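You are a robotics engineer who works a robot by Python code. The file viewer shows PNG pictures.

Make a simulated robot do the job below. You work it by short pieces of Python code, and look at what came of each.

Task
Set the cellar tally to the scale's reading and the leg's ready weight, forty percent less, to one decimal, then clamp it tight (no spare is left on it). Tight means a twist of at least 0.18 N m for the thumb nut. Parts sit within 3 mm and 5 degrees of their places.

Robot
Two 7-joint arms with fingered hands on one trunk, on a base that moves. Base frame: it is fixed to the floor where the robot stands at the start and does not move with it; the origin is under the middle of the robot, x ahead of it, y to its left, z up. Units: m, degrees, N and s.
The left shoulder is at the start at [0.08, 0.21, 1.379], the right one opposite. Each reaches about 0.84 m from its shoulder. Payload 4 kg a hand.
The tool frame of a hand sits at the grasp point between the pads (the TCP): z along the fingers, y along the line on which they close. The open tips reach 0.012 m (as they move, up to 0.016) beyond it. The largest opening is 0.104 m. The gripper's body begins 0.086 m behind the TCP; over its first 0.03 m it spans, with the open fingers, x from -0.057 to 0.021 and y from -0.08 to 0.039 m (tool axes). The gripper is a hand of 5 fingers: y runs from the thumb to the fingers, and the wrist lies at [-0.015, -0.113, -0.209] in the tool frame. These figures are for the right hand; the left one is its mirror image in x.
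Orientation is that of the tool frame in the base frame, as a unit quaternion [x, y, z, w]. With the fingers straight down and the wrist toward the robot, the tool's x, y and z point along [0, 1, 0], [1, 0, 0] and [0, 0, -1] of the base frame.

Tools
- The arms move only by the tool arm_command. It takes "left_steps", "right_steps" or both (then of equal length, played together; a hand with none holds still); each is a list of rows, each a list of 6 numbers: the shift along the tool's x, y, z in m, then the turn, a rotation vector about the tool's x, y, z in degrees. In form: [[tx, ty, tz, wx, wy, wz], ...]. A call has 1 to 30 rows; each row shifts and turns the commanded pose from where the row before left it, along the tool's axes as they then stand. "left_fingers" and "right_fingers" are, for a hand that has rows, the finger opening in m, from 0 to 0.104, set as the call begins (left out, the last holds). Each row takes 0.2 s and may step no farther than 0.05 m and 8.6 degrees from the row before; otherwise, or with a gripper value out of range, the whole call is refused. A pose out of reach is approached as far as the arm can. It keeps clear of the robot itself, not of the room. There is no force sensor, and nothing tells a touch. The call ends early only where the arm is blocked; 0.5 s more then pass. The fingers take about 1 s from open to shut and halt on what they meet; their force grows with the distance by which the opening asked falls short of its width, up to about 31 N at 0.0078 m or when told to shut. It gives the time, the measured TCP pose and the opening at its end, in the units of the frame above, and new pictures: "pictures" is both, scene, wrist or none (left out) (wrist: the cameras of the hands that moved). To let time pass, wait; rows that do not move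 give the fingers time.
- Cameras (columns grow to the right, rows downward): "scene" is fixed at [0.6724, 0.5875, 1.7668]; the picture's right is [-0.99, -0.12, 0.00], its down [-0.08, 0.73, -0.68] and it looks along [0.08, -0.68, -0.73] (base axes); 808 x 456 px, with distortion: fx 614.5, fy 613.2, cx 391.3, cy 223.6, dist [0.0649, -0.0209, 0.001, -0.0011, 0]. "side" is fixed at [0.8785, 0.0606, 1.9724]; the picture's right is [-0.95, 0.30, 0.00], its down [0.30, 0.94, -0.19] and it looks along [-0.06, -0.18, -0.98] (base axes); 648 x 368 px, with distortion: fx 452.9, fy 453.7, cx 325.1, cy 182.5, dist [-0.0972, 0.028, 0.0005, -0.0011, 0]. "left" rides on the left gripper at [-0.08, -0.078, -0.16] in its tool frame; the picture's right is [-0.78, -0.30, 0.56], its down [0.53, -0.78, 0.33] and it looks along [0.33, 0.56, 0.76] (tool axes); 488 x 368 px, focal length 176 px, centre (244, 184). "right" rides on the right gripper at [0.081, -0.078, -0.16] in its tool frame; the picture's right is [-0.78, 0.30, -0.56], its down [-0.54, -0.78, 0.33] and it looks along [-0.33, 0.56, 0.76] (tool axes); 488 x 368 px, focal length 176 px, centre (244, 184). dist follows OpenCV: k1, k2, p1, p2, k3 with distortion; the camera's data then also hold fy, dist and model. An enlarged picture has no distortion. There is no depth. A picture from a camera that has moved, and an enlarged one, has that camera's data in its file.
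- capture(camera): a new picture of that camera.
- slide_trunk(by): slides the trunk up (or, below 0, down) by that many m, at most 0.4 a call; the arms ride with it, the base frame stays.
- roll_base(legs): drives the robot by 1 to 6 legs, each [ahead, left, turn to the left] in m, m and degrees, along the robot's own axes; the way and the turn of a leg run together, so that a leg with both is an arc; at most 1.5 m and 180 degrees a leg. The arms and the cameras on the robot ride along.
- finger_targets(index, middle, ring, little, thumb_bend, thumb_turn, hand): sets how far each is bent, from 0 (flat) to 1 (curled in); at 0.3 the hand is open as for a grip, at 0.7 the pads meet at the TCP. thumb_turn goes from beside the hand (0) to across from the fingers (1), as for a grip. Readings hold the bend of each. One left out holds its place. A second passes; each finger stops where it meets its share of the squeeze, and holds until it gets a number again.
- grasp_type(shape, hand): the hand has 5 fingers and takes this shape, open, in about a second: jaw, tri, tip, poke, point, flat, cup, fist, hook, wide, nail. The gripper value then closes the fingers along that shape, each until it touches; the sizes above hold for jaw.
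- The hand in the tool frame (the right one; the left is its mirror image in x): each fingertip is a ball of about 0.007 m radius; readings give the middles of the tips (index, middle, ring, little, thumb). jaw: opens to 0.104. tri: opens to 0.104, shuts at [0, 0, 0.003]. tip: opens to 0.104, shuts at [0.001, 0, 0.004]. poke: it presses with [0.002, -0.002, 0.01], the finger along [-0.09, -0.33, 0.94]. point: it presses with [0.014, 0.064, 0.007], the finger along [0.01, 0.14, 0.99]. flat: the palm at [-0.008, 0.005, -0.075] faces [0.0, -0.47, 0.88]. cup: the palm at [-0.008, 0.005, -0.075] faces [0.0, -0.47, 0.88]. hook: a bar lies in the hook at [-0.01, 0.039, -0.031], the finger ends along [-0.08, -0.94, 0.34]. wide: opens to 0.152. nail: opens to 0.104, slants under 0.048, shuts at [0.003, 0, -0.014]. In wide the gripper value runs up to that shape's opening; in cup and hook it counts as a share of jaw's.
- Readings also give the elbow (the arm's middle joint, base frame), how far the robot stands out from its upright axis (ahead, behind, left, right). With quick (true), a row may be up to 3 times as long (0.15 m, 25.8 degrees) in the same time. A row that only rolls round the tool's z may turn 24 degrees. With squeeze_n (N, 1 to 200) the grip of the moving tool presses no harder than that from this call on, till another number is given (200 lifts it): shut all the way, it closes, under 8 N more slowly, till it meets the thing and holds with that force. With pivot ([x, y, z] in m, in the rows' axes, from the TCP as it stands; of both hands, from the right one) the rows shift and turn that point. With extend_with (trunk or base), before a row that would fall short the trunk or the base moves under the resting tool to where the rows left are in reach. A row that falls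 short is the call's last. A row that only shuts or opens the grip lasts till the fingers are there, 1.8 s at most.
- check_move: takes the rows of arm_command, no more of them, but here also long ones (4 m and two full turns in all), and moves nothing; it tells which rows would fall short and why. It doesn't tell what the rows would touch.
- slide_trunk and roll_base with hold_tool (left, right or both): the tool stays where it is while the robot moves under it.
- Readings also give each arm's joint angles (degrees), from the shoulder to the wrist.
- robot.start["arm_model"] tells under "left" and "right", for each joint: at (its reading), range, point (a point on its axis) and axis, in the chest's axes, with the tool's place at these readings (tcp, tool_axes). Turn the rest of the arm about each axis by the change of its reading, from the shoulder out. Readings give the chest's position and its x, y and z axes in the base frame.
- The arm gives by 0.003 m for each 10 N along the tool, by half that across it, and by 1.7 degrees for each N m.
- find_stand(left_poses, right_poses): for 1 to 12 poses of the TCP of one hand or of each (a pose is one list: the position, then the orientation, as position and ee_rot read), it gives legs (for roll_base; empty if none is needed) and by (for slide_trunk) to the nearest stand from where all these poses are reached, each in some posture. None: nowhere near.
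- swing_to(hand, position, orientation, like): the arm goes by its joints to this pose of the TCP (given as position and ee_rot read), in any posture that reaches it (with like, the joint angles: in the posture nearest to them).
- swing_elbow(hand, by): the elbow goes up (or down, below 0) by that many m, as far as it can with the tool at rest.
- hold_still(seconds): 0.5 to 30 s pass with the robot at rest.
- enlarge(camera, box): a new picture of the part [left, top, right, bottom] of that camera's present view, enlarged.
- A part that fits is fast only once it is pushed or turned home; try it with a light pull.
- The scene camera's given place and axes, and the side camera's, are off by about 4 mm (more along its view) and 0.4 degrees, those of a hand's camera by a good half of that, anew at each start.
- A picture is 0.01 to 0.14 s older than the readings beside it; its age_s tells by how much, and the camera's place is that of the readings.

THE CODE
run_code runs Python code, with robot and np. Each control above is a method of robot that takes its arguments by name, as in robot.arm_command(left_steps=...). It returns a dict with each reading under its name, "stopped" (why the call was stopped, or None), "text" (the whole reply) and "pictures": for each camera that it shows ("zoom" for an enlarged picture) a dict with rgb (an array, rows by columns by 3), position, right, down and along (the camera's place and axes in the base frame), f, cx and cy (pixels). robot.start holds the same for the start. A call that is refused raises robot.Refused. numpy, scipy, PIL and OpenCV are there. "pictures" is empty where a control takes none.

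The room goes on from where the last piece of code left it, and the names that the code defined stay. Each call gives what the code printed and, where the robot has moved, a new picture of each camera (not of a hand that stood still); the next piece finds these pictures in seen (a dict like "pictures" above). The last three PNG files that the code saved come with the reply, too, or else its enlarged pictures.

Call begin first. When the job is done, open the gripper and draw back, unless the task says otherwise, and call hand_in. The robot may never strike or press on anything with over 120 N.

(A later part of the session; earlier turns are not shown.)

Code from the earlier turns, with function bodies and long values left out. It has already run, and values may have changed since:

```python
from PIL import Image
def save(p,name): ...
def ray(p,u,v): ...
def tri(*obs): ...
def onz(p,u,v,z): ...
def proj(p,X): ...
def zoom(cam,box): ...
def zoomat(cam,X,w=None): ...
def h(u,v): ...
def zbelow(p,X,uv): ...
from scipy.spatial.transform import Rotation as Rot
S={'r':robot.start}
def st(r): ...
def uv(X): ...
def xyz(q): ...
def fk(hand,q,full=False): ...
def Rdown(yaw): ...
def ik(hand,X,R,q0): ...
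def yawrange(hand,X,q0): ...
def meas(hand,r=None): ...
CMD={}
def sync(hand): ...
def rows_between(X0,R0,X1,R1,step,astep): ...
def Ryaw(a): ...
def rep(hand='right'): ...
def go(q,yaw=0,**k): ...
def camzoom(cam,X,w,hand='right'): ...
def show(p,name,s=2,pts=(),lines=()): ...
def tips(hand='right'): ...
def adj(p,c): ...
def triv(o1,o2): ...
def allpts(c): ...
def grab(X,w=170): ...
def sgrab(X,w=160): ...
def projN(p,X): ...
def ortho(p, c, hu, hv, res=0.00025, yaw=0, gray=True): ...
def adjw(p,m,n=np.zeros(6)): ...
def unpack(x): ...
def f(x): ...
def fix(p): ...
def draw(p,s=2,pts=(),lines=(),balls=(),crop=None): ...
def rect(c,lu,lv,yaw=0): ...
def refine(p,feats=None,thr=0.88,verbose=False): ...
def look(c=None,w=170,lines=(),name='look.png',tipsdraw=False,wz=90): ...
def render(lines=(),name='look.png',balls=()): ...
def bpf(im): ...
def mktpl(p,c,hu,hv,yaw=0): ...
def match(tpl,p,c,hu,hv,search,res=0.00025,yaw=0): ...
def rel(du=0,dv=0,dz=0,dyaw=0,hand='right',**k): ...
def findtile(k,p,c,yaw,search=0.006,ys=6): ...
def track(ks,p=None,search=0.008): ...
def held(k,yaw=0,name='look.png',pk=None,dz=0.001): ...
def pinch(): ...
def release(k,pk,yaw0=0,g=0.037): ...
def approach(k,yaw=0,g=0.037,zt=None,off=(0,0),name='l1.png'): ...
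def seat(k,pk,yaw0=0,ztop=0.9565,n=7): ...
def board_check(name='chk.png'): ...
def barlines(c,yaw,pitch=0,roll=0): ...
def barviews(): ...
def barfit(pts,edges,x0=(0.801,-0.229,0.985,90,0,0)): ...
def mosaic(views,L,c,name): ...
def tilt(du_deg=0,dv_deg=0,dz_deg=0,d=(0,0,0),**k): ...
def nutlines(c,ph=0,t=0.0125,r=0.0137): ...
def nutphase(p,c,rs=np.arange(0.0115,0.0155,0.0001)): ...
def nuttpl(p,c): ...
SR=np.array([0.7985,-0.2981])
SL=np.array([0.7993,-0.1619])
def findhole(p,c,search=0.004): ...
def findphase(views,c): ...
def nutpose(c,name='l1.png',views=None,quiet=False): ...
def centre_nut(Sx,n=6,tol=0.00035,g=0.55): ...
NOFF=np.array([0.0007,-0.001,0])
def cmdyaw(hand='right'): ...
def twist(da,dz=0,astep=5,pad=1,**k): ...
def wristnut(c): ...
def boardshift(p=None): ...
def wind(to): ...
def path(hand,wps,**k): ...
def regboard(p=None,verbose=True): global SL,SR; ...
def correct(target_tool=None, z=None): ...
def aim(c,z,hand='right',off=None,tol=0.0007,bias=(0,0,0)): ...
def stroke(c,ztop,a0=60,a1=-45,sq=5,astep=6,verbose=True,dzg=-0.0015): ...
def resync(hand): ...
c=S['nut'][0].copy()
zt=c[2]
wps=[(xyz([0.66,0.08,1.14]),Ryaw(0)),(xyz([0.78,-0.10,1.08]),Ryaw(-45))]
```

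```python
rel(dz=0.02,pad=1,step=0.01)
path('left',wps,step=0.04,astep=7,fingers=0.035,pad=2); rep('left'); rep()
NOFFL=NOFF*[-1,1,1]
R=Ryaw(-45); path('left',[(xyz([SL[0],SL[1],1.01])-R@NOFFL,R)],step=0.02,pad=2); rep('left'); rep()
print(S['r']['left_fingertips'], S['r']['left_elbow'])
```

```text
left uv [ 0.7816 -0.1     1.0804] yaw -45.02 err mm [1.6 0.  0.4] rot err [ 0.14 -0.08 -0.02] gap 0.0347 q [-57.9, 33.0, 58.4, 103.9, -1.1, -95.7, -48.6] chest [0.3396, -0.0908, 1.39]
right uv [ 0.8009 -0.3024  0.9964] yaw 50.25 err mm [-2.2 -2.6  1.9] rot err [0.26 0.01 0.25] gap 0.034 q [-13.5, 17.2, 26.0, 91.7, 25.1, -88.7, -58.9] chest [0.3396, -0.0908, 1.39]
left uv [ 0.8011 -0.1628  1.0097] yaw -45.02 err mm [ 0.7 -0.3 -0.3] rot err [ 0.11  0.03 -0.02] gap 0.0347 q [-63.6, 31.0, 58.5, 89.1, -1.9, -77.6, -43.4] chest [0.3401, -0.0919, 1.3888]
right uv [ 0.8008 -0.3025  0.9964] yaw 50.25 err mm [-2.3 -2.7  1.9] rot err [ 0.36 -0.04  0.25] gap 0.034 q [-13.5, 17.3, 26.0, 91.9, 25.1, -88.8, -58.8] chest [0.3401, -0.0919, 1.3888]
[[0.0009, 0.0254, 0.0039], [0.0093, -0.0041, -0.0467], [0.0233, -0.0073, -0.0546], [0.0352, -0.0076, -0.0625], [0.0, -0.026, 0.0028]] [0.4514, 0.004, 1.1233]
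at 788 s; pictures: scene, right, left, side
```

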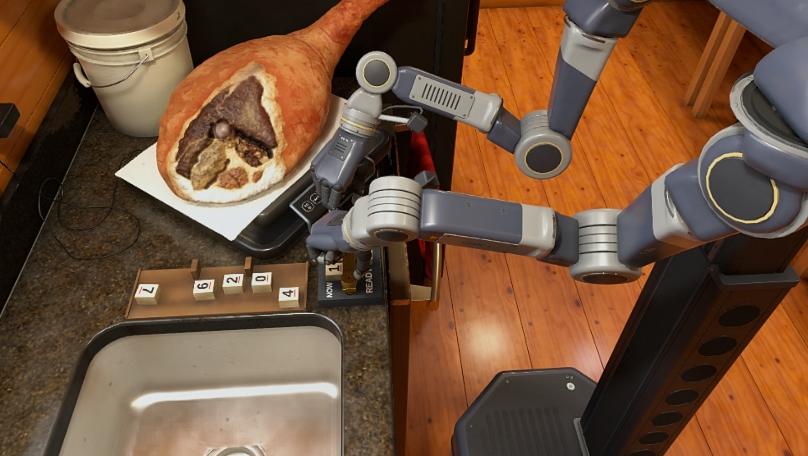

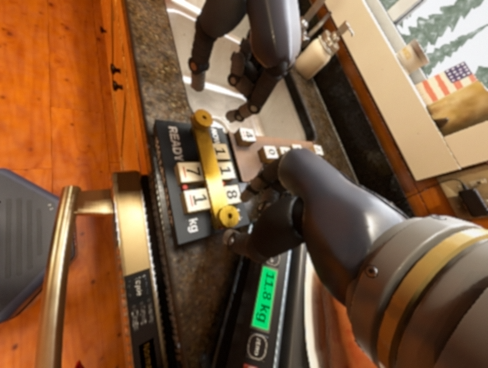

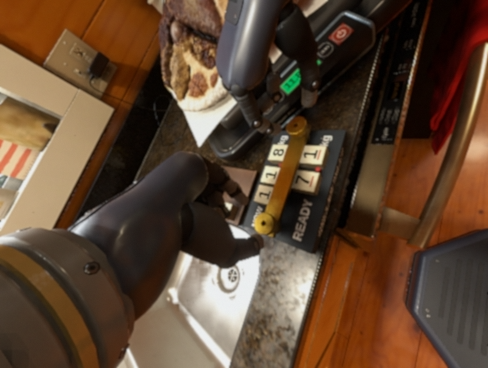

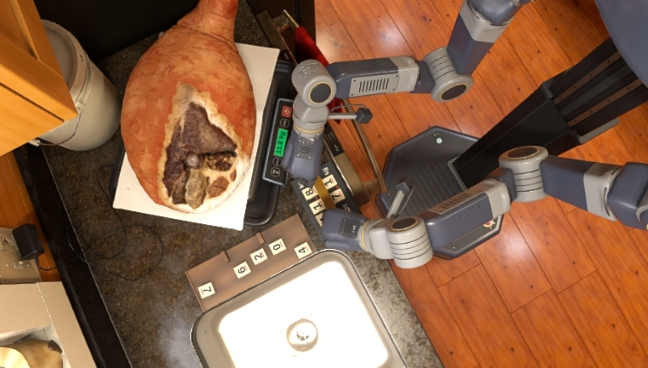

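```python
OFF={'right':NOFF,'left':NOFFL}
def twistH(hand,da,dz=0,astep=5,pad=1,**k):
    X,R=CMD[hand]; o=OFF[hand]; c=X+R@o; n=max(1,int(np.ceil(abs(da)/astep))); wps=[]
    for i in range(1,n+1):
        Ri=Rot.from_euler('z',da*i/n,degrees=True).as_matrix()@R; wps.append((c-Ri@o+[0,0,dz*i/n],Ri))
    return path(hand,wps,astep=astep+0.1,pad=pad,**k)
def windH(hand,to): twistH(hand,to-cmdyaw(hand),0,astep=8,pad=1)
def tipsW(hand):
    X,R=meas(hand); t=np.array(S['r'][hand+'_fingertips']); return [X+R@t[0],X+R@t[4]]
def lookL(zt,name='lk.png'):
    c=np.array([SL[0],SL[1],zt]); ps=fix(camzoom('scene',xyz(c),135)); pl=camzoom('left',xyz(c),100); pr=fix(camzoom('right',xyz(c),100))
    c1,s1=findhole(ps,c); c2,s2=findhole(pl,c); print('scene hole',c1,round(s1,2),'left cam hole',c2,round(s2,2))
    tp=tipsW('left'); L=nutlines(c,15,0.0105,0.0134); b=[(tp[0],0.006),(tp[1],0.0073)]
    Image.fromarray(np.hstack([draw(p,2,lines=L,balls=b,crop=(xyz(c),560,560)) for p in (ps,pl,pr)])).save(name); return ps,pl,pr
cL=np.array([SL[0]+0.0001,SL[1]-0.0003,0.9752])
aim(cL,0.988,hand='left',off=NOFFL); rel(hand='left',pad=1); aim(cL,0.9765,hand='left',off=NOFFL); rep('left')
v=lookL(0.9752)
```

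```text
left uv [ 0.8004 -0.163   0.9819] yaw -45.02 err mm [1.  0.8 0.1] rot err [ 0.11  0.03 -0.02] gap 0.0347 q [-65.2, 28.6, 60.7, 86.1, -0.1, -72.6, -44.3] chest [0.3397, -0.0902, 1.3895]
Traceback (most recent call last):
  File "code90", line 17, in <module>
    v=lookL(0.9752)
  File "code90", line 11, in lookL
    c=np.array([SL[0],SL[1],zt]); ps=fix(camzoom('scene',xyz(c),135)); pl=camzoom('left',xyz(c),100); pr=fix(camzoom('right',xyz(c),100))
                                                                                                         ~~~^^^^^^^^^^^^^^^^^^^^^^^^^^^^^
  File "code16", line 5, in fix
    return adjw(p,CW)
  File "code15", line 3, in adjw
    X,R=p['tool']; c=np.r_[R@m[:3]+n[:3],R@m[3:]+n[3:]]; return adj(p,c)
        ~^^^^^^^^
KeyError: 'tool'
at 790 s; pictures: scene, left, side, 1235_zoom.png, 1237_zoom.png, 1239_zoom.png
```

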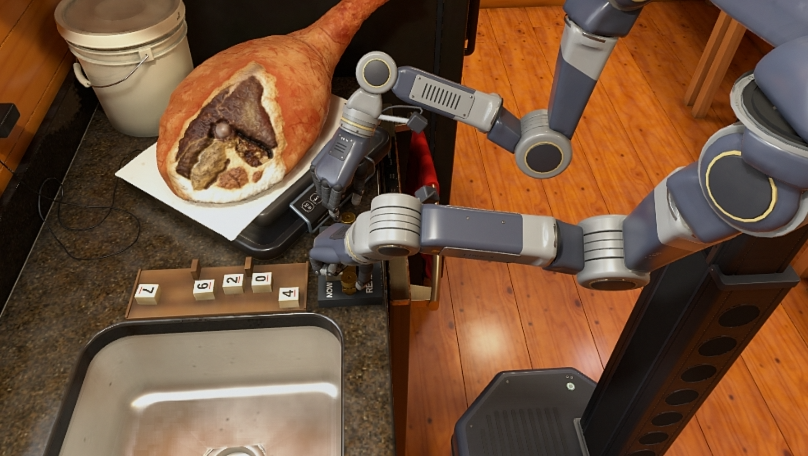

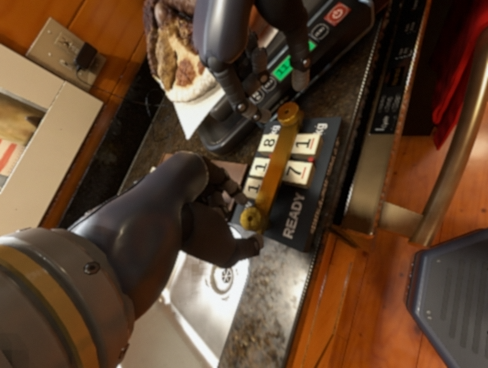

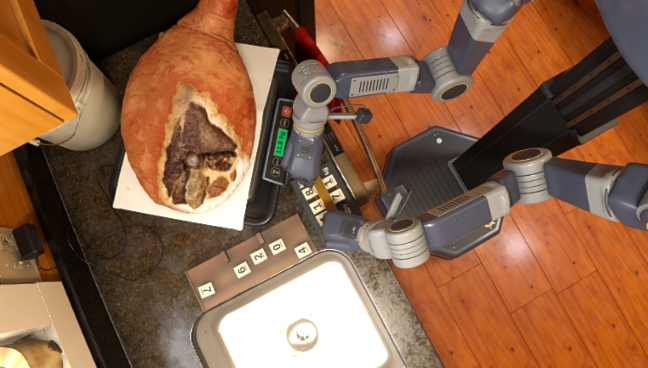

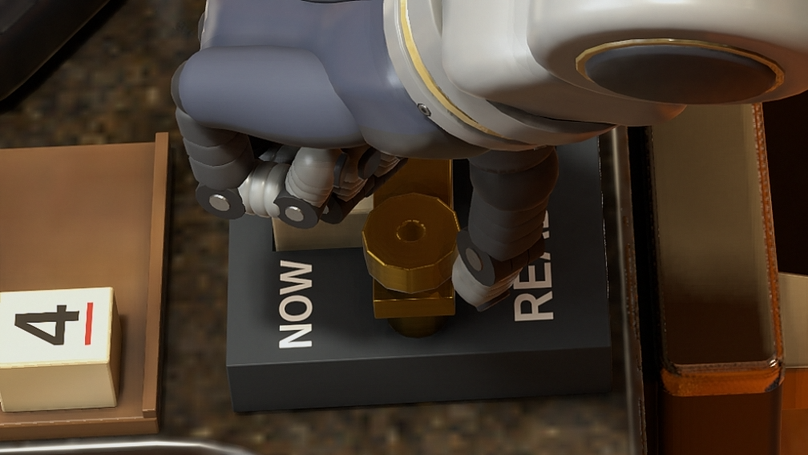

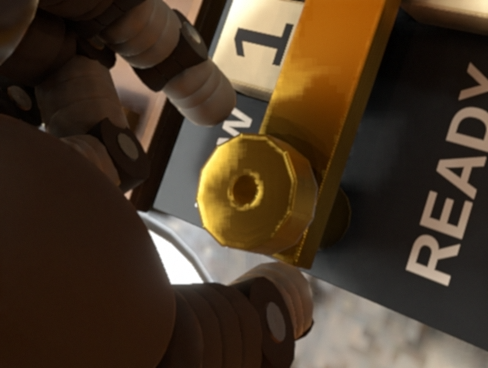

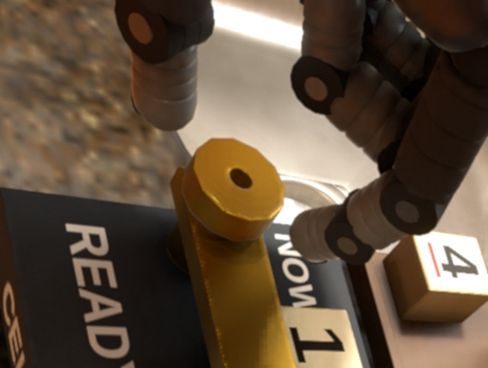

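```python
def aim(c,z,hand='right',off=None,tol=0.0007,bias=(0,0,0)):
    off=OFF[hand]
    for it in range(2):
        X,R=meas(hand); want=xyz([c[0],c[1],z])-R@off; d=uv(want-X)+bias; n=np.abs(d).max()
        if n>tol: rel(*(d*(0.8 if n<0.003 else 0.95)),hand=hand,pad=1,step=0.008)
        if n<0.003: break
    resync(hand)
def lookL(zt,name='lk.png'):
    c=np.array([SL[0],SL[1],zt]); ps=fix(camzoom('scene',xyz(c),135)); pl=camzoom('left',xyz(c),100); pr=fix(grab(c,100))
    c1,s1=findhole(ps,c); c2,s2=findhole(pl,c); print('scene hole',c1,round(s1,2),'left cam hole',c2,round(s2,2))
    tp=tipsW('left'); L=nutlines(c,15,0.0105,0.0134); b=[(tp[0],0.006),(tp[1],0.0073)]
    Image.fromarray(np.hstack([draw(p,2,lines=L,balls=b,crop=(xyz(c),560,560)) for p in (ps,pl,pr)])).save(name); return ps,pl,pr
cR=S['nutR'][0].copy()
aim(cL,0.9752,hand='left'); rep('left'); aim(cR,0.9752); rep()
v=lookL(0.9752)
```

```text
left uv [ 0.8001 -0.1629  0.9746] yaw -45.02 err mm [0. 0. 0.] rot err [ 0.11  0.03 -0.02] gap 0.0347 q [-65.2, 28.1, 60.8, 85.2, 0.4, -71.5, -44.4] chest [0.3397, -0.0903, 1.3895]
right uv [ 0.7997 -0.2979  0.9748] yaw 50.25 err mm [0. 0. 0.] rot err [ 0.36 -0.04  0.25] gap 0.034 q [-14.0, 15.7, 25.7, 89.3, 25.7, -84.8, -59.8] chest [0.3397, -0.0903, 1.3895]
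scene hole [ 0.7994 -0.1628  0.9752] 0.68 left cam hole [ 0.7991 -0.161   0.9752] 0.53
at 793 s; pictures: scene, right, left, side, lk.png
```

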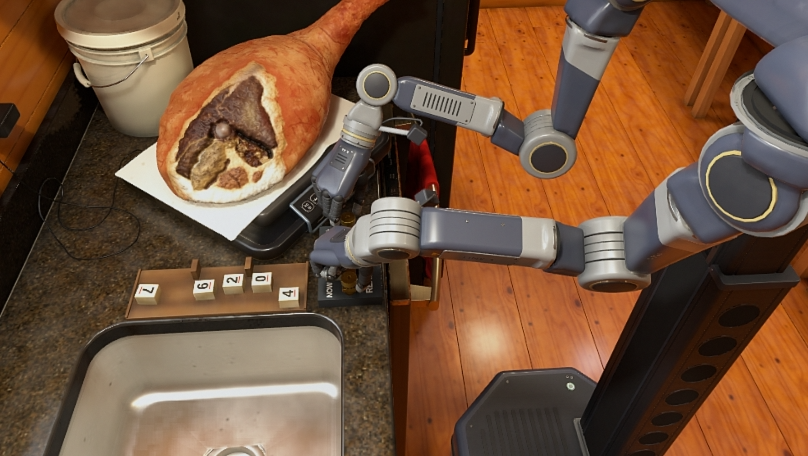

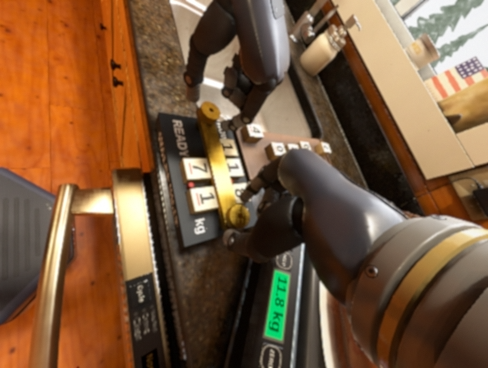

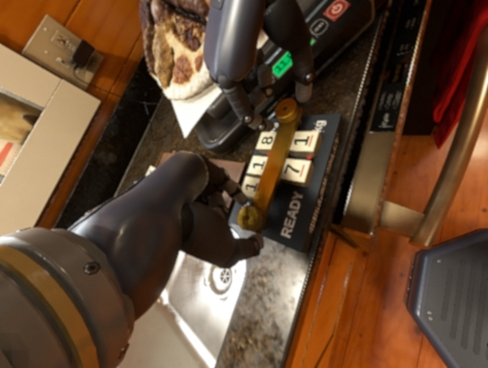

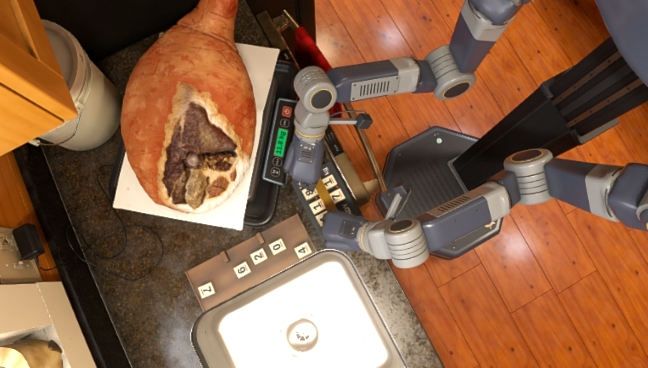

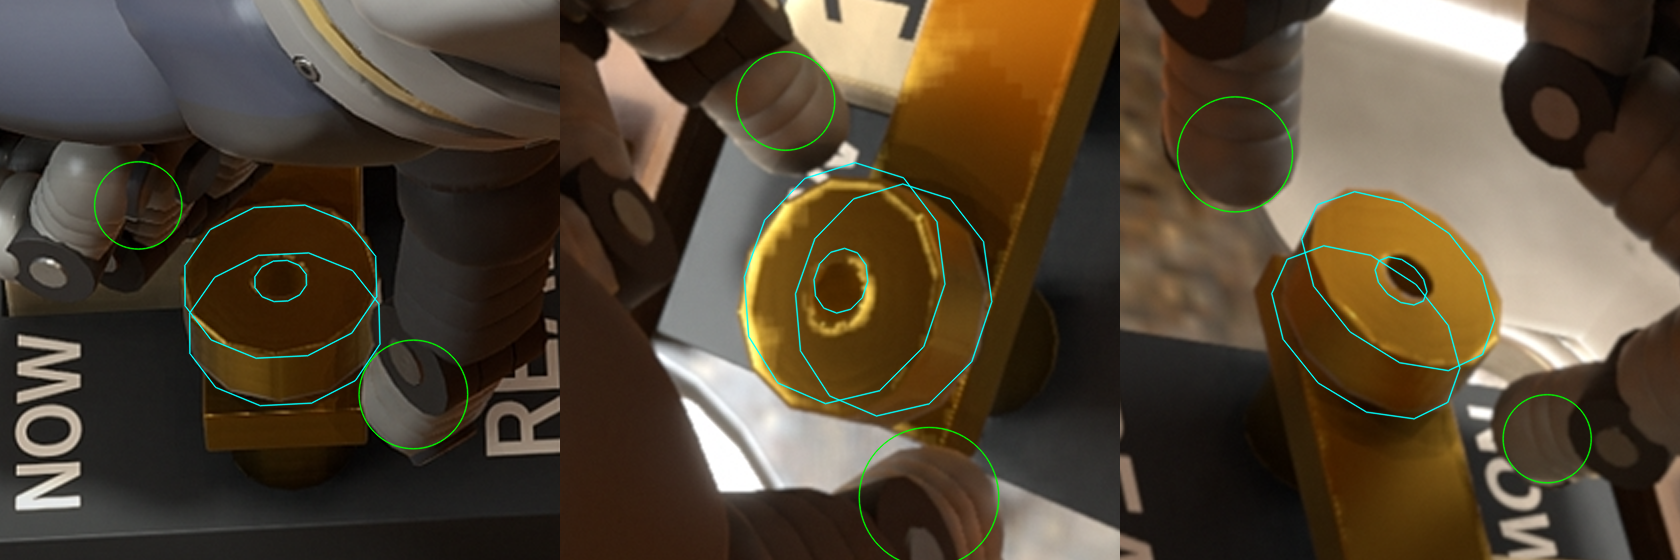

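```python
def phaseH(hand,c,keep=None):
    p=camzoom(hand,xyz(c),82)
    if hand=='right': p['tool']=meas('right'); p=fix(p)
    c1,s1=findhole(p,c); ph=findphase([p],c1)
    if keep is not None: keep.append(draw(p,1,lines=nutlines(c1,ph+15,0.0105,0.0134),crop=(xyz(c1),300,300)))
    return c1,ph,s1
def yawerr(hand):
    return np.degrees(Rot.from_matrix(meas(hand)[1]@CMD[hand][1].T).as_rotvec())[2]
def strokeH(hand,c,ztop,a0,a1,sq=5,nsub=2,dzg=-0.0003,keep=None,astep=5,release=True):
    windH(hand,a0); aim(c,max(ztop+dzg,0.9738),hand=hand)
    rel(hand=hand,fingers=0.0,squeeze=sq,pad=5); g=[S['r'][hand+'_finger_gap']]
    cc=np.array([c[0],c[1],ztop]); c1,ph,s1=phaseH(hand,cc,keep); out=[]; ey=[yawerr(hand)]; d=(a1-a0)/nsub; phs=[ph]
    for i in range(nsub):
        twistH(hand,d,d/360*0.0008,astep=astep); g.append(S['r'][hand+'_finger_gap']); ey.append(yawerr(hand))
        c2,ph2,s2=phaseH(hand,cc,keep); slip=((ph2-ph-d)+8)%30-8; out.append(round(slip,1)); ph=ph2; phs.append(ph)
    X,R=meas(hand); e1=uv(X+R@OFF[hand])-cc
    if release: rel(hand=hand,fingers=0.035,pad=3)
    print(hand,'slip',out,'ph',phs,'gap',g,'ey',np.round(ey,2),'e1',(e1*1000).round(1),'hole',((c2-cc)[:2]*1000).round(1),round(s2,2))
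    return out
windH('left',-62); aim(cL,0.9750,hand='left'); rel(hand='left',fingers=0.0,squeeze=8,pad=5); rep('left')
zR=0.9754; K=[]
for i in range(3):
    sl=strokeH('right',cR,zR,70,0,keep=K); zR-=0.00017
Image.fromarray(np.vstack([np.hstack(K[i:i+3]) for i in range(0,len(K),3)])).save('k.png')
nutpose([cR[0],cR[1],zR]); rep(); rep('left')
```

```text
left uv [ 0.7978 -0.1647  0.9749] yaw -61.77 err mm [-0.4  0.4 -0.2] rot err [-0.02  0.11  0.23] gap 0.0218 q [-56.0, 30.9, 56.1, 80.1, 7.2, -80.1, -62.6] chest [0.3395, -0.0903, 1.3895]
right slip [np.float64(-1.0), np.float64(3.5)] ph [np.float64(15.0), np.float64(9.0), np.float64(7.5)] gap [0.0191, 0.0187, 0.0187] ey [0.16 0.24 0.26] e1 [ 0.4  1.4 -0.9] hole [0.9 0. ] 0.83
right slip [np.float64(16.0), np.float64(13.5)] ph [np.float64(7.5), np.float64(18.5), np.float64(27.0)] gap [0.0184, 0.0176, 0.0167] ey [0.4  0.49 0.35] e1 [ 1.4 -3.3 -0.8] hole [ 0.3 -1.2] 0.84
right slip [np.float64(-6.5), np.float64(-8.0)] ph [np.float64(27.0), np.float64(15.5), np.float64(2.5)] gap [0.0187, 0.017, 0.0168] ey [0.28 0.49 0.35] e1 [-0.3 -3.4  0.5] hole [0.5 0.1] 0.84
nut top [ 0.8034 -0.3024  0.9642] miss 3.87 sc 0.41 0.81 flat 3.5 in tool mm [-2.6  5.   9.9] toSR [-3.9  3.9] toSL [ -4.1 140.1]
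right uv [ 0.7992 -0.2993  0.974 ] yaw 0.51 err mm [-0.6  0.2 -0. ] rot err [ 0.47 -0.2   0.51] gap 0.0356 q [-29.6, 5.0, 23.5, 100.0, -5.5, -67.5, 6.0] chest [0.338, -0.0909, 1.3892]
left uv [ 0.7979 -0.1641  0.9731] yaw -61.77 err mm [-0.4  1.  -2. ] rot err [-0.15  0.21  0.23] gap 0.0218 q [-55.9, 31.0, 56.1, 80.0, 7.2, -80.1, -62.6] chest [0.338, -0.0909, 1.3892]
at 828 s; pictures: scene, right, left, side, k.png, l1.png
```

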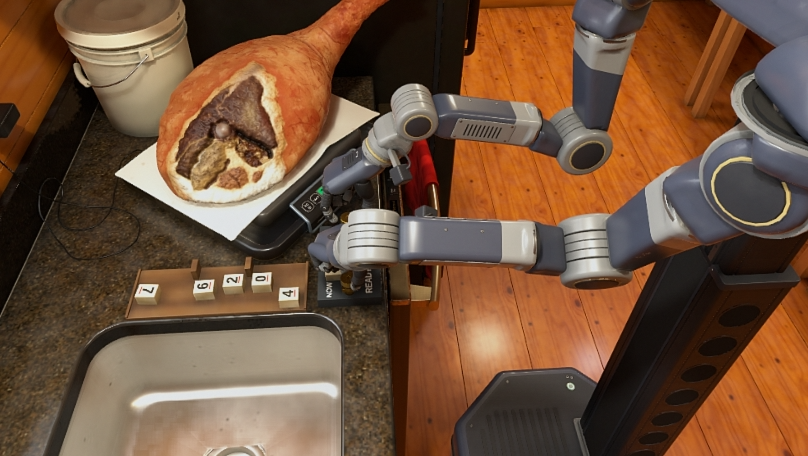

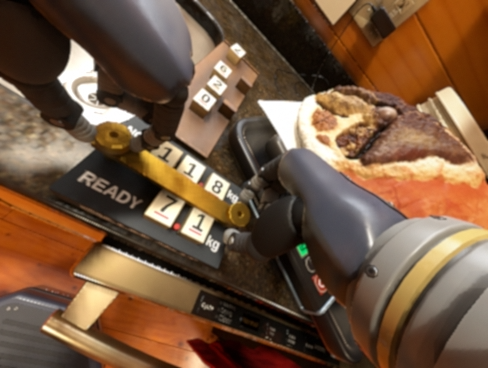

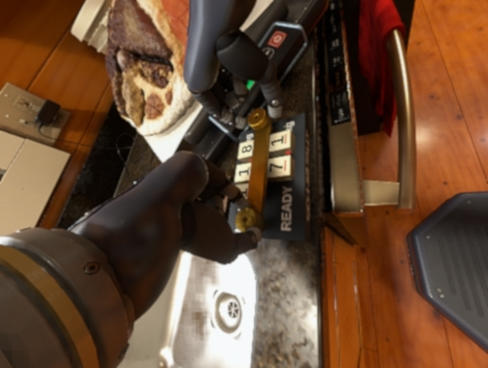

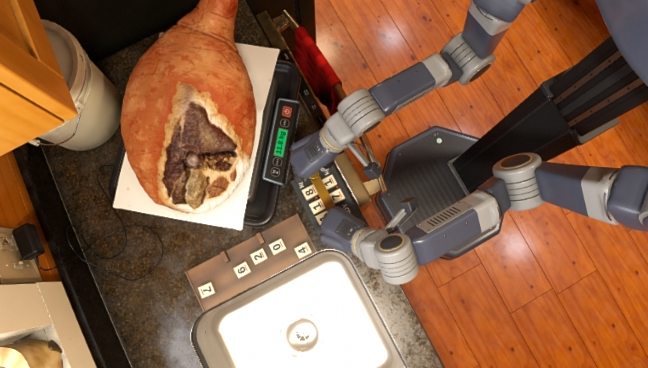

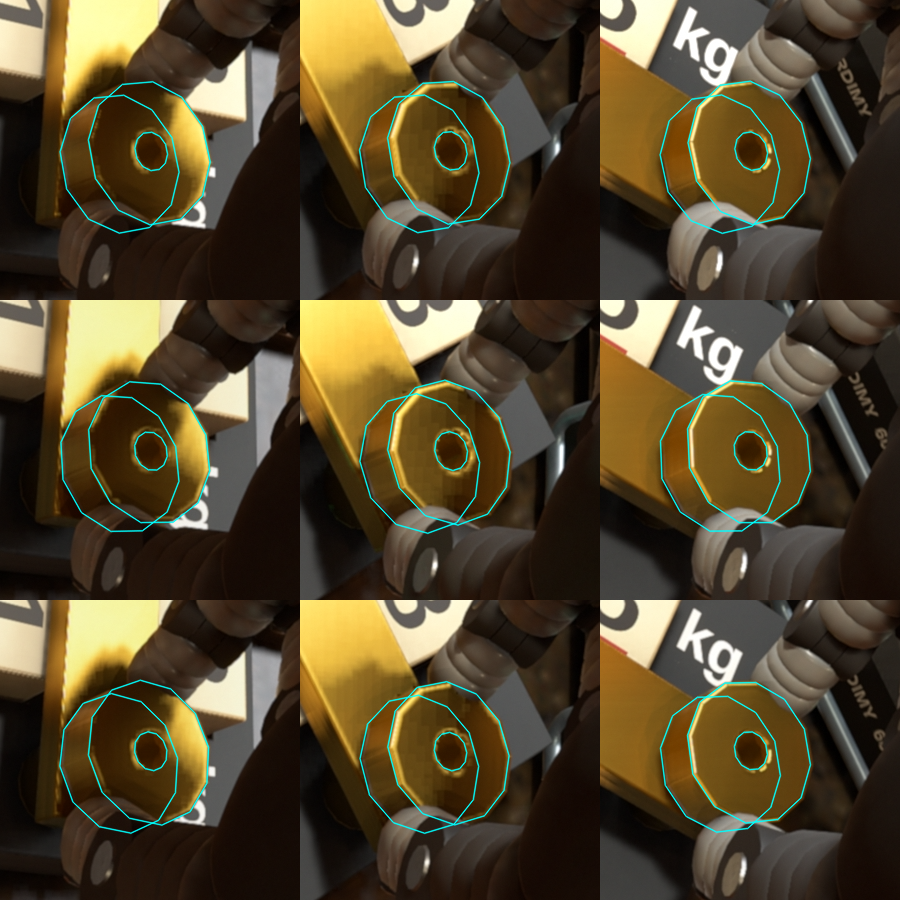

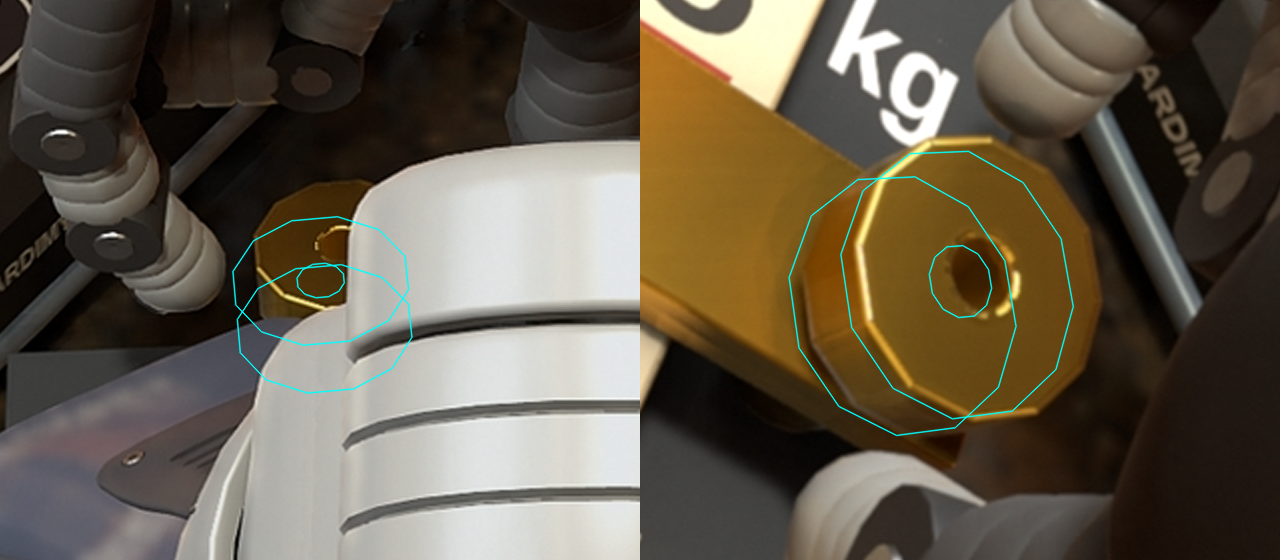

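```python
DT={'right':np.zeros(3),'left':np.zeros(3)}
def wview(hand,c,w=82):
    p=camzoom(hand,xyz(c),w)
    if hand=='right': p['tool']=meas('right'); p=fix(p)
    else:
        p=dict(p); p['position']=np.array(p['position'])-meas('left')[1]@DT['left']
    return p
def phaseH(hand,c,keep=None):
    p=wview(hand,c); c1,s1=findhole(p,c); ph=findphase([p],c1)
    if keep is not None: keep.append(draw(p,1,lines=nutlines(c1,ph+15,0.0105,0.0134),crop=(xyz(c1),300,300)))
    return c1,ph,s1
def nutz(c):
    q,n=refine(grab(np.array(c)+[-0.01,0.03,-0.02],200)); pz=fix(grab(c,82))
    for k in ['position','right','down','along','tool']: pz[k]=q[k]
    c1,s1=findhole(pz,c); o=uv(pz['position']); d=c1-o; t=((np.array(c)[:2]-o[:2])@d[:2])/(d[:2]@d[:2]); P=o+t*d
    print('nut z by wrist',P.round(4),round(s1,2),q.get('used')); return P[2]
zz=nutz([cR[0],cR[1],0.975])
# left camera offset from the held nut
c1,ph,s1=phaseH('left',cL); print(c1,ph,s1, (meas('left')[1].T@xyz(c1-cL)*1000).round(1))
def strokeH(hand,c,ztop,a0,a1,sq=8,nsub=3,dzg=-0.0003,keep=None,astep=5,release=True,verbose=True):
    cc=np.array([c[0],c[1],ztop]); zg=max(ztop+dzg,0.9740)
    windH(hand,a0); c1,ph,s1=phaseH(hand,cc); aim(c1 if s1>0.45 else cc,zg,hand=hand,tol=0.0005)
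    rel(hand=hand,fingers=0.0,squeeze=sq,pad=5); g=[S['r'][hand+'_finger_gap']]
    c2,ph,s2=phaseH(hand,cc,keep); out=[]; ey=[yawerr(hand)]; d=(a1-a0)/nsub; phs=[ph]; E=[]
    for i in range(nsub+1):
        X,R=meas(hand); e=uv(X+R@OFF[hand])-(c2 if s2>0.45 else cc); e[2]=X[2]-zg; E.append((R.T@xyz(e)*1000).round(1).tolist())
        if i==nsub: break
        corr=np.clip(-0.7*e,-0.0015,0.0015); corr[2]*=0.6
        X,R=CMD[hand]; o=OFF[hand]; p0=X+R@o; n=max(1,int(np.ceil(abs(d)/astep))); wps=[]
        for j in range(1,n+1):
            Ri=Rot.from_euler('z',d*j/n,degrees=True).as_matrix()@R; wps.append((p0-Ri@o+xyz(corr)*j/n,Ri))
        path(hand,wps,astep=astep+0.1,pad=1); resync(hand)
        g.append(S['r'][hand+'_finger_gap']); ey.append(yawerr(hand))
        c2,ph2,s2=phaseH(hand,cc,keep); slip=((ph2-ph-d)+4)%30-4; out.append(round(float(slip),1)); ph=ph2; phs.append(float(ph))
    if release: rel(hand=hand,fingers=0.035,pad=3)
    if verbose: print(hand,'slip',out,'ph',[float(x) for x in phs],'gap',g,'ey',np.round(ey,2),'\n    E',E,round(s2,2))
    return out
K=[]
for i in range(2): strokeH('right',cR,zz,66,0,keep=K)
Image.fromarray(np.vstack([np.hstack(K[i:i+4]) for i in range(0,len(K),4)])).save('k.png')
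zz=nutz([cR[0],cR[1],zz]); rep(); rep('left')
```

```text
nut z by wrist [ 0.7995 -0.299   0.975 ] 0.83 ['kg2', '7near', '1b', '8', 'DY', '1c']
[ 0.7994 -0.1609  0.9752] 12.5 0.5553739666938782 [ 0.9 -1.5 -0. ]
right slip [22.0, 21.5, 21.0] ph [3.5, 3.5, 3.0, 2.0] gap [0.0211, 0.0211, 0.0219, 0.0228] ey [0.47 0.63 0.57 0.19] 
    E [[0.9, 0.8, -0.2], [-0.1, 1.3, 0.8], [0.4, 1.0, 0.7], [-5.0, 0.6, -0.0]] 0.84
right slip [22.0, 22.0, 20.0] ph [2.5, 2.5, 2.5, 0.5] gap [0.0239, 0.023, 0.0215, 0.022] ey [0.47 0.42 0.73 0.51] 
    E [[-0.4, -0.3, -0.1], [1.6, 1.2, 0.4], [0.9, -0.2, -0.7], [-5.3, 0.1, 0.4]] 0.84
nut z by wrist [ 0.7996 -0.2989  0.9749] 0.83 ['kg2', '7near', '1b', 'DY', 'kg1', '1c']
right uv [ 0.7999 -0.3008  0.9745] yaw 0.6 err mm [1.3 3.7 0.2] rot err [ 0.22 -0.26  0.6 ] gap 0.0338 q [-31.3, 5.0, 25.3, 100.1, -5.8, -67.4, 5.8] chest [0.3387, -0.0901, 1.3891]
left uv [ 0.799  -0.1649  0.974 ] yaw -61.77 err mm [ 0.7  0.2 -1.1] rot err [-0.02  0.11  0.23] gap 0.0225 q [-55.9, 31.0, 56.1, 80.1, 7.2, -80.2, -62.6] chest [0.3387, -0.0901, 1.3891]
at 851 s; pictures: scene, side, k.png
```

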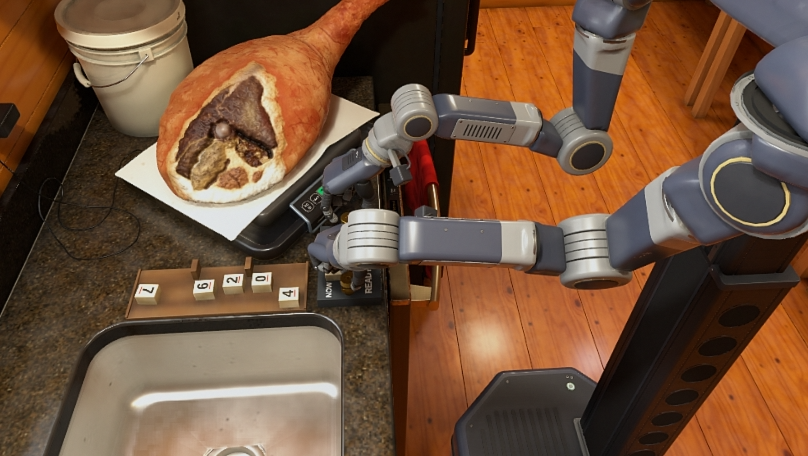

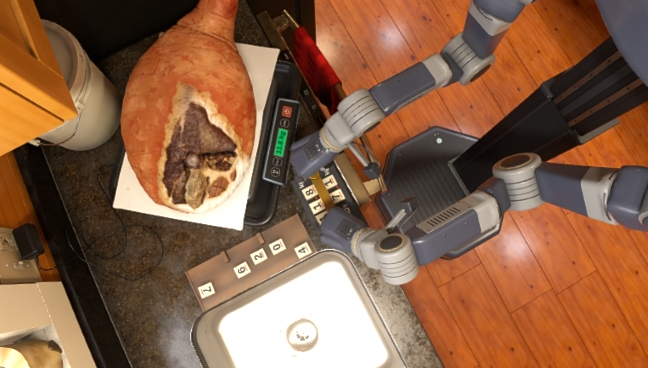

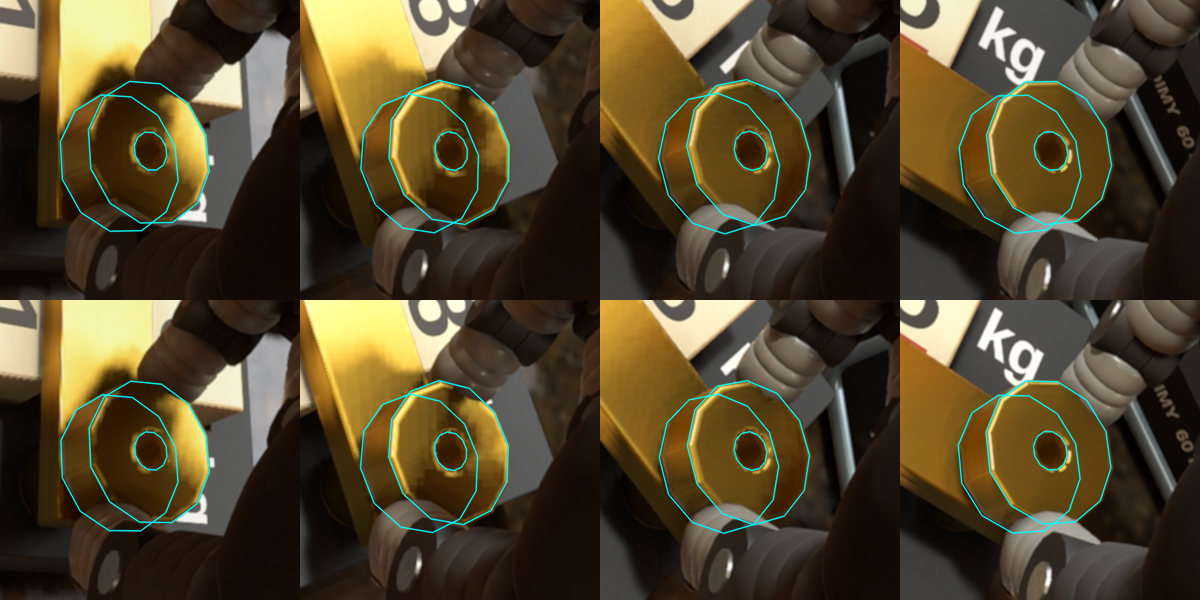

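```python
DT['left']=np.array([0.001,-0.0014,0])
def holdH(hand,c,ztop,yaw,sq=8):
    cc=np.array([c[0],c[1],ztop]); windH(hand,yaw); c1,ph,s1=phaseH(hand,cc); aim(c1 if s1>0.45 else cc,ztop,hand=hand,tol=0.0005)
    rel(hand=hand,fingers=0.0,squeeze=sq,pad=5); print(hand,'holds, gap',S['r'][hand+'_finger_gap'],'ph',ph)
rel(hand='left',fingers=0.035,pad=3); resync('right'); resync('left')
holdH('right',cR,0.975,62)
K=[]
for i in range(3): strokeH('left',cL,0.9751,-22,-82,sq=8,keep=K)
Image.fromarray(np.vstack([np.hstack(K[i:i+4]) for i in range(0,len(K),4)])).save('k.png')
rep(); rep('left')
```

```text
right holds, gap 0.0212 ph 0.0
left slip [13.0, 2.0, 4.0] ph [9.5, 2.5, 14.5, 28.5] gap [0.0187, 0.0191, 0.0192, 0.0173] ey [-0.29  0.11 -0.03  0.22] 
    E [[-0.0, 0.4, 0.2], [-1.4, -0.7, 0.2], [1.0, 1.5, -0.0], [1.2, -0.7, -1.4]] 0.27
left slip [19.5, 7.5, 5.5] ph [0.0, 29.5, 17.0, 2.5] gap [0.0234, 0.0244, 0.0248, 0.0254] ey [ 0.03 -0.05  0.08  0.22] 
    E [[-0.8, 1.1, 0.7], [1.2, -0.8, 0.3], [-1.0, -2.3, -0.2], [2.1, -0.2, -0.8]] 0.32
left slip [19.5, 12.0, 22.0] ph [2.0, 1.5, 23.5, 25.5] gap [0.0219, 0.0229, 0.0228, 0.0233] ey [-0.13  0.21 -0.03  0.1 ] 
    E [[-0.0, 3.3, 0.7], [-0.2, -2.5, -0.0], [-3.2, 1.5, 0.6], [-0.5, 0.3, -2.1]] 0.49
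right uv [ 0.8013 -0.299   0.9739] yaw 62.19 err mm [ 0.   0.8 -0.1] rot err [0.29 0.14 0.19] gap 0.0219 q [-13.7, 20.4, 29.1, 84.4, 26.1, -92.4, -72.9] chest [0.3406, -0.0893, 1.389]
left uv [ 0.8027 -0.162   0.9775] yaw -82.25 err mm [-0.4  1.   0.6] rot err [ 0.    0.   -0.25] gap 0.0367 q [-45.5, 37.1, 51.0, 70.5, 8.8, -90.7, -82.6] chest [0.3406, -0.0893, 1.389]
at 888 s; pictures: scene, right, left, side, k.png
```

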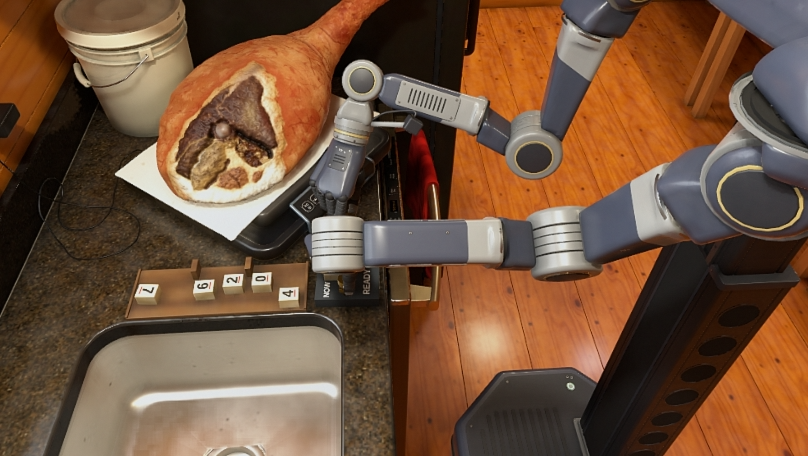

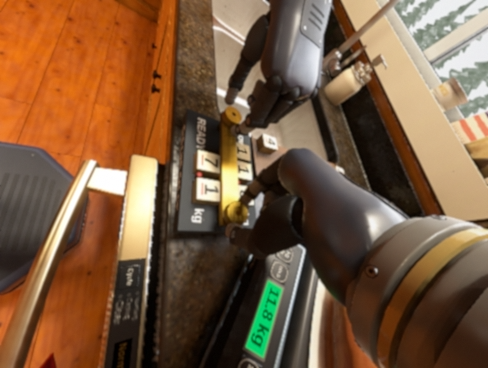

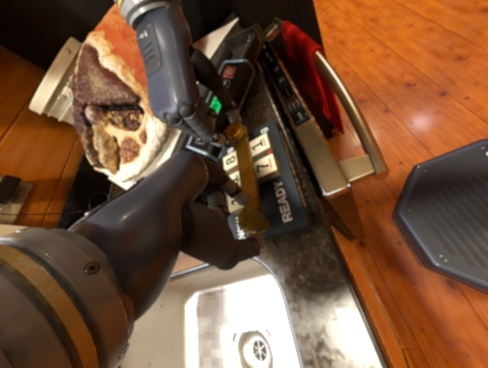

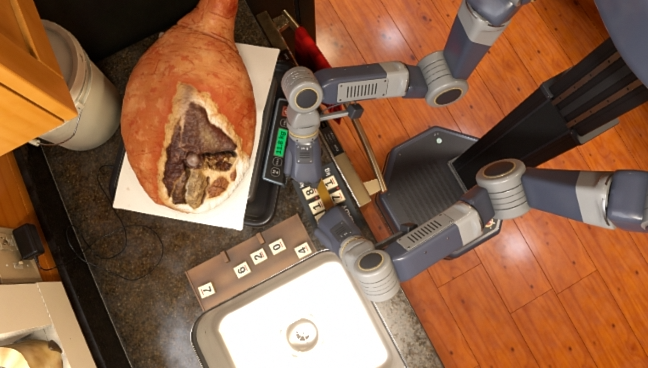

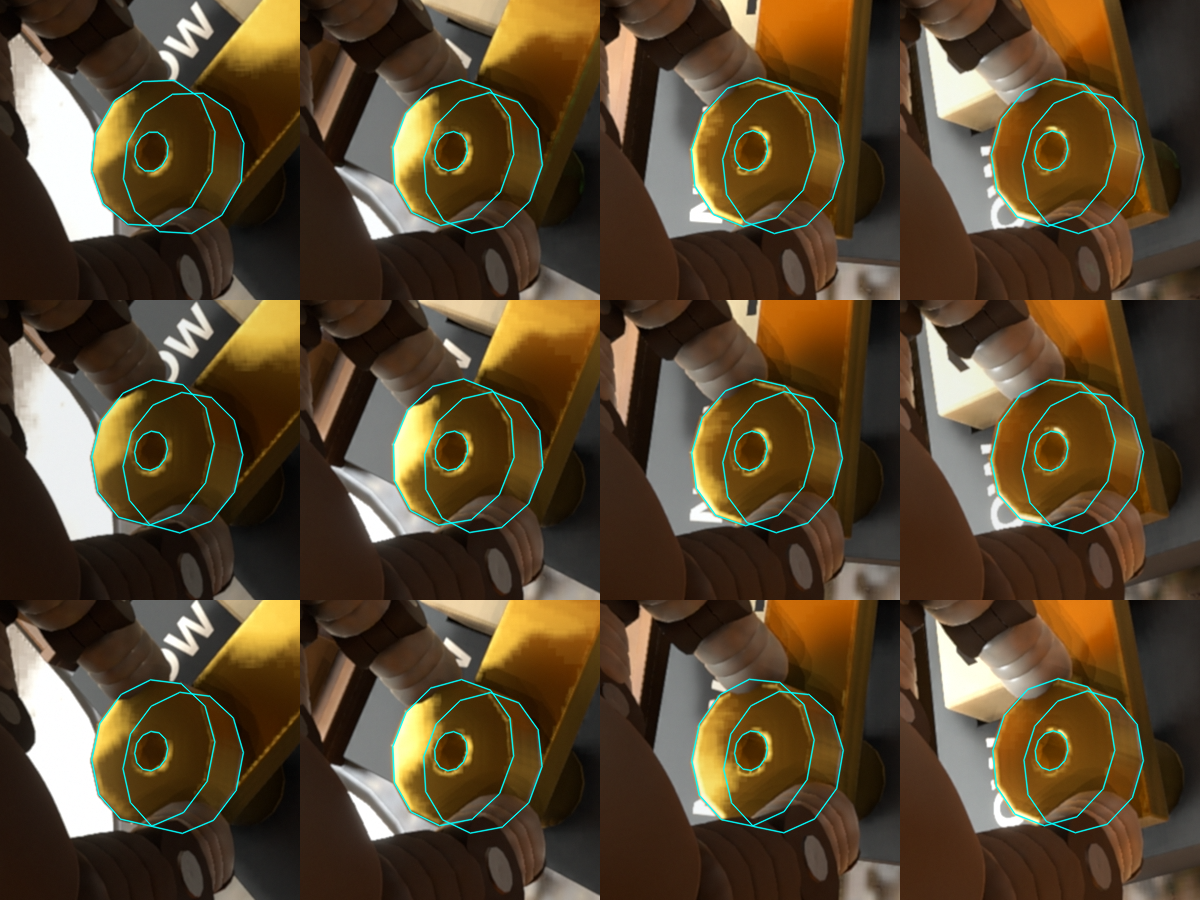

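```python
rel(fingers=0.035,pad=3); resync('right'); resync('left')
rel(hand='left',dz=0.03,step=0.01); rel(dz=0.03,step=0.01)
path('left',[(xyz([0.74,-0.02,1.08]),Ryaw(-50)),(xyz([0.60,0.16,1.10]),Ryaw(-10))],step=0.04,pad=2); rep('left')
windH('right',0); rep()
regboard(); 
nutpose([SR[0],SR[1],0.975],name='r1.png'); S['nutR']=S['nut']
go([SL[0],SL[1],1.005],0,pad=2); regboard(); nutpose([SL[0],SL[1],0.975],name='l1.png'); S['nutL']=S['nut']
```

```text
left uv [0.6002 0.1589 1.1005] yaw -9.88 err mm [ 0.2 -1.1  0.5] rot err [0.03 0.16 0.12] gap 0.0367 q [-59.0, 11.4, 116.0, 137.5, 26.7, -115.6, -53.9] chest [0.3388, -0.09, 1.3884]
right uv [ 0.8008 -0.3027  1.0029] yaw 0.35 err mm [-0.5 -2.3 -1.1] rot err [0.25 0.06 0.35] gap 0.0345 q [-31.0, 7.6, 26.1, 103.8, -5.9, -73.6, 4.0] chest [0.3391, -0.0893, 1.3893]
too few 2
nut top [ 0.7978 -0.2976  0.9765] miss 2.53 sc 0.75 0.92 flat 29.0 in tool mm [ 5.3 -5.3 26. ] toSR [ 1.6 -0.9] toSL [  1.4 135.3]
too few 2
nut top [ 0.8044 -0.1686  0.9661] miss 0.67 sc 0.91 0.91 flat 25.0 in tool mm [-4.7 12.3 39.5] toSR [  -5.  -129.9] toSL [-5.2  6.3]
at 899 s; pictures: scene, right, left, side, r1.png, l1.png
```

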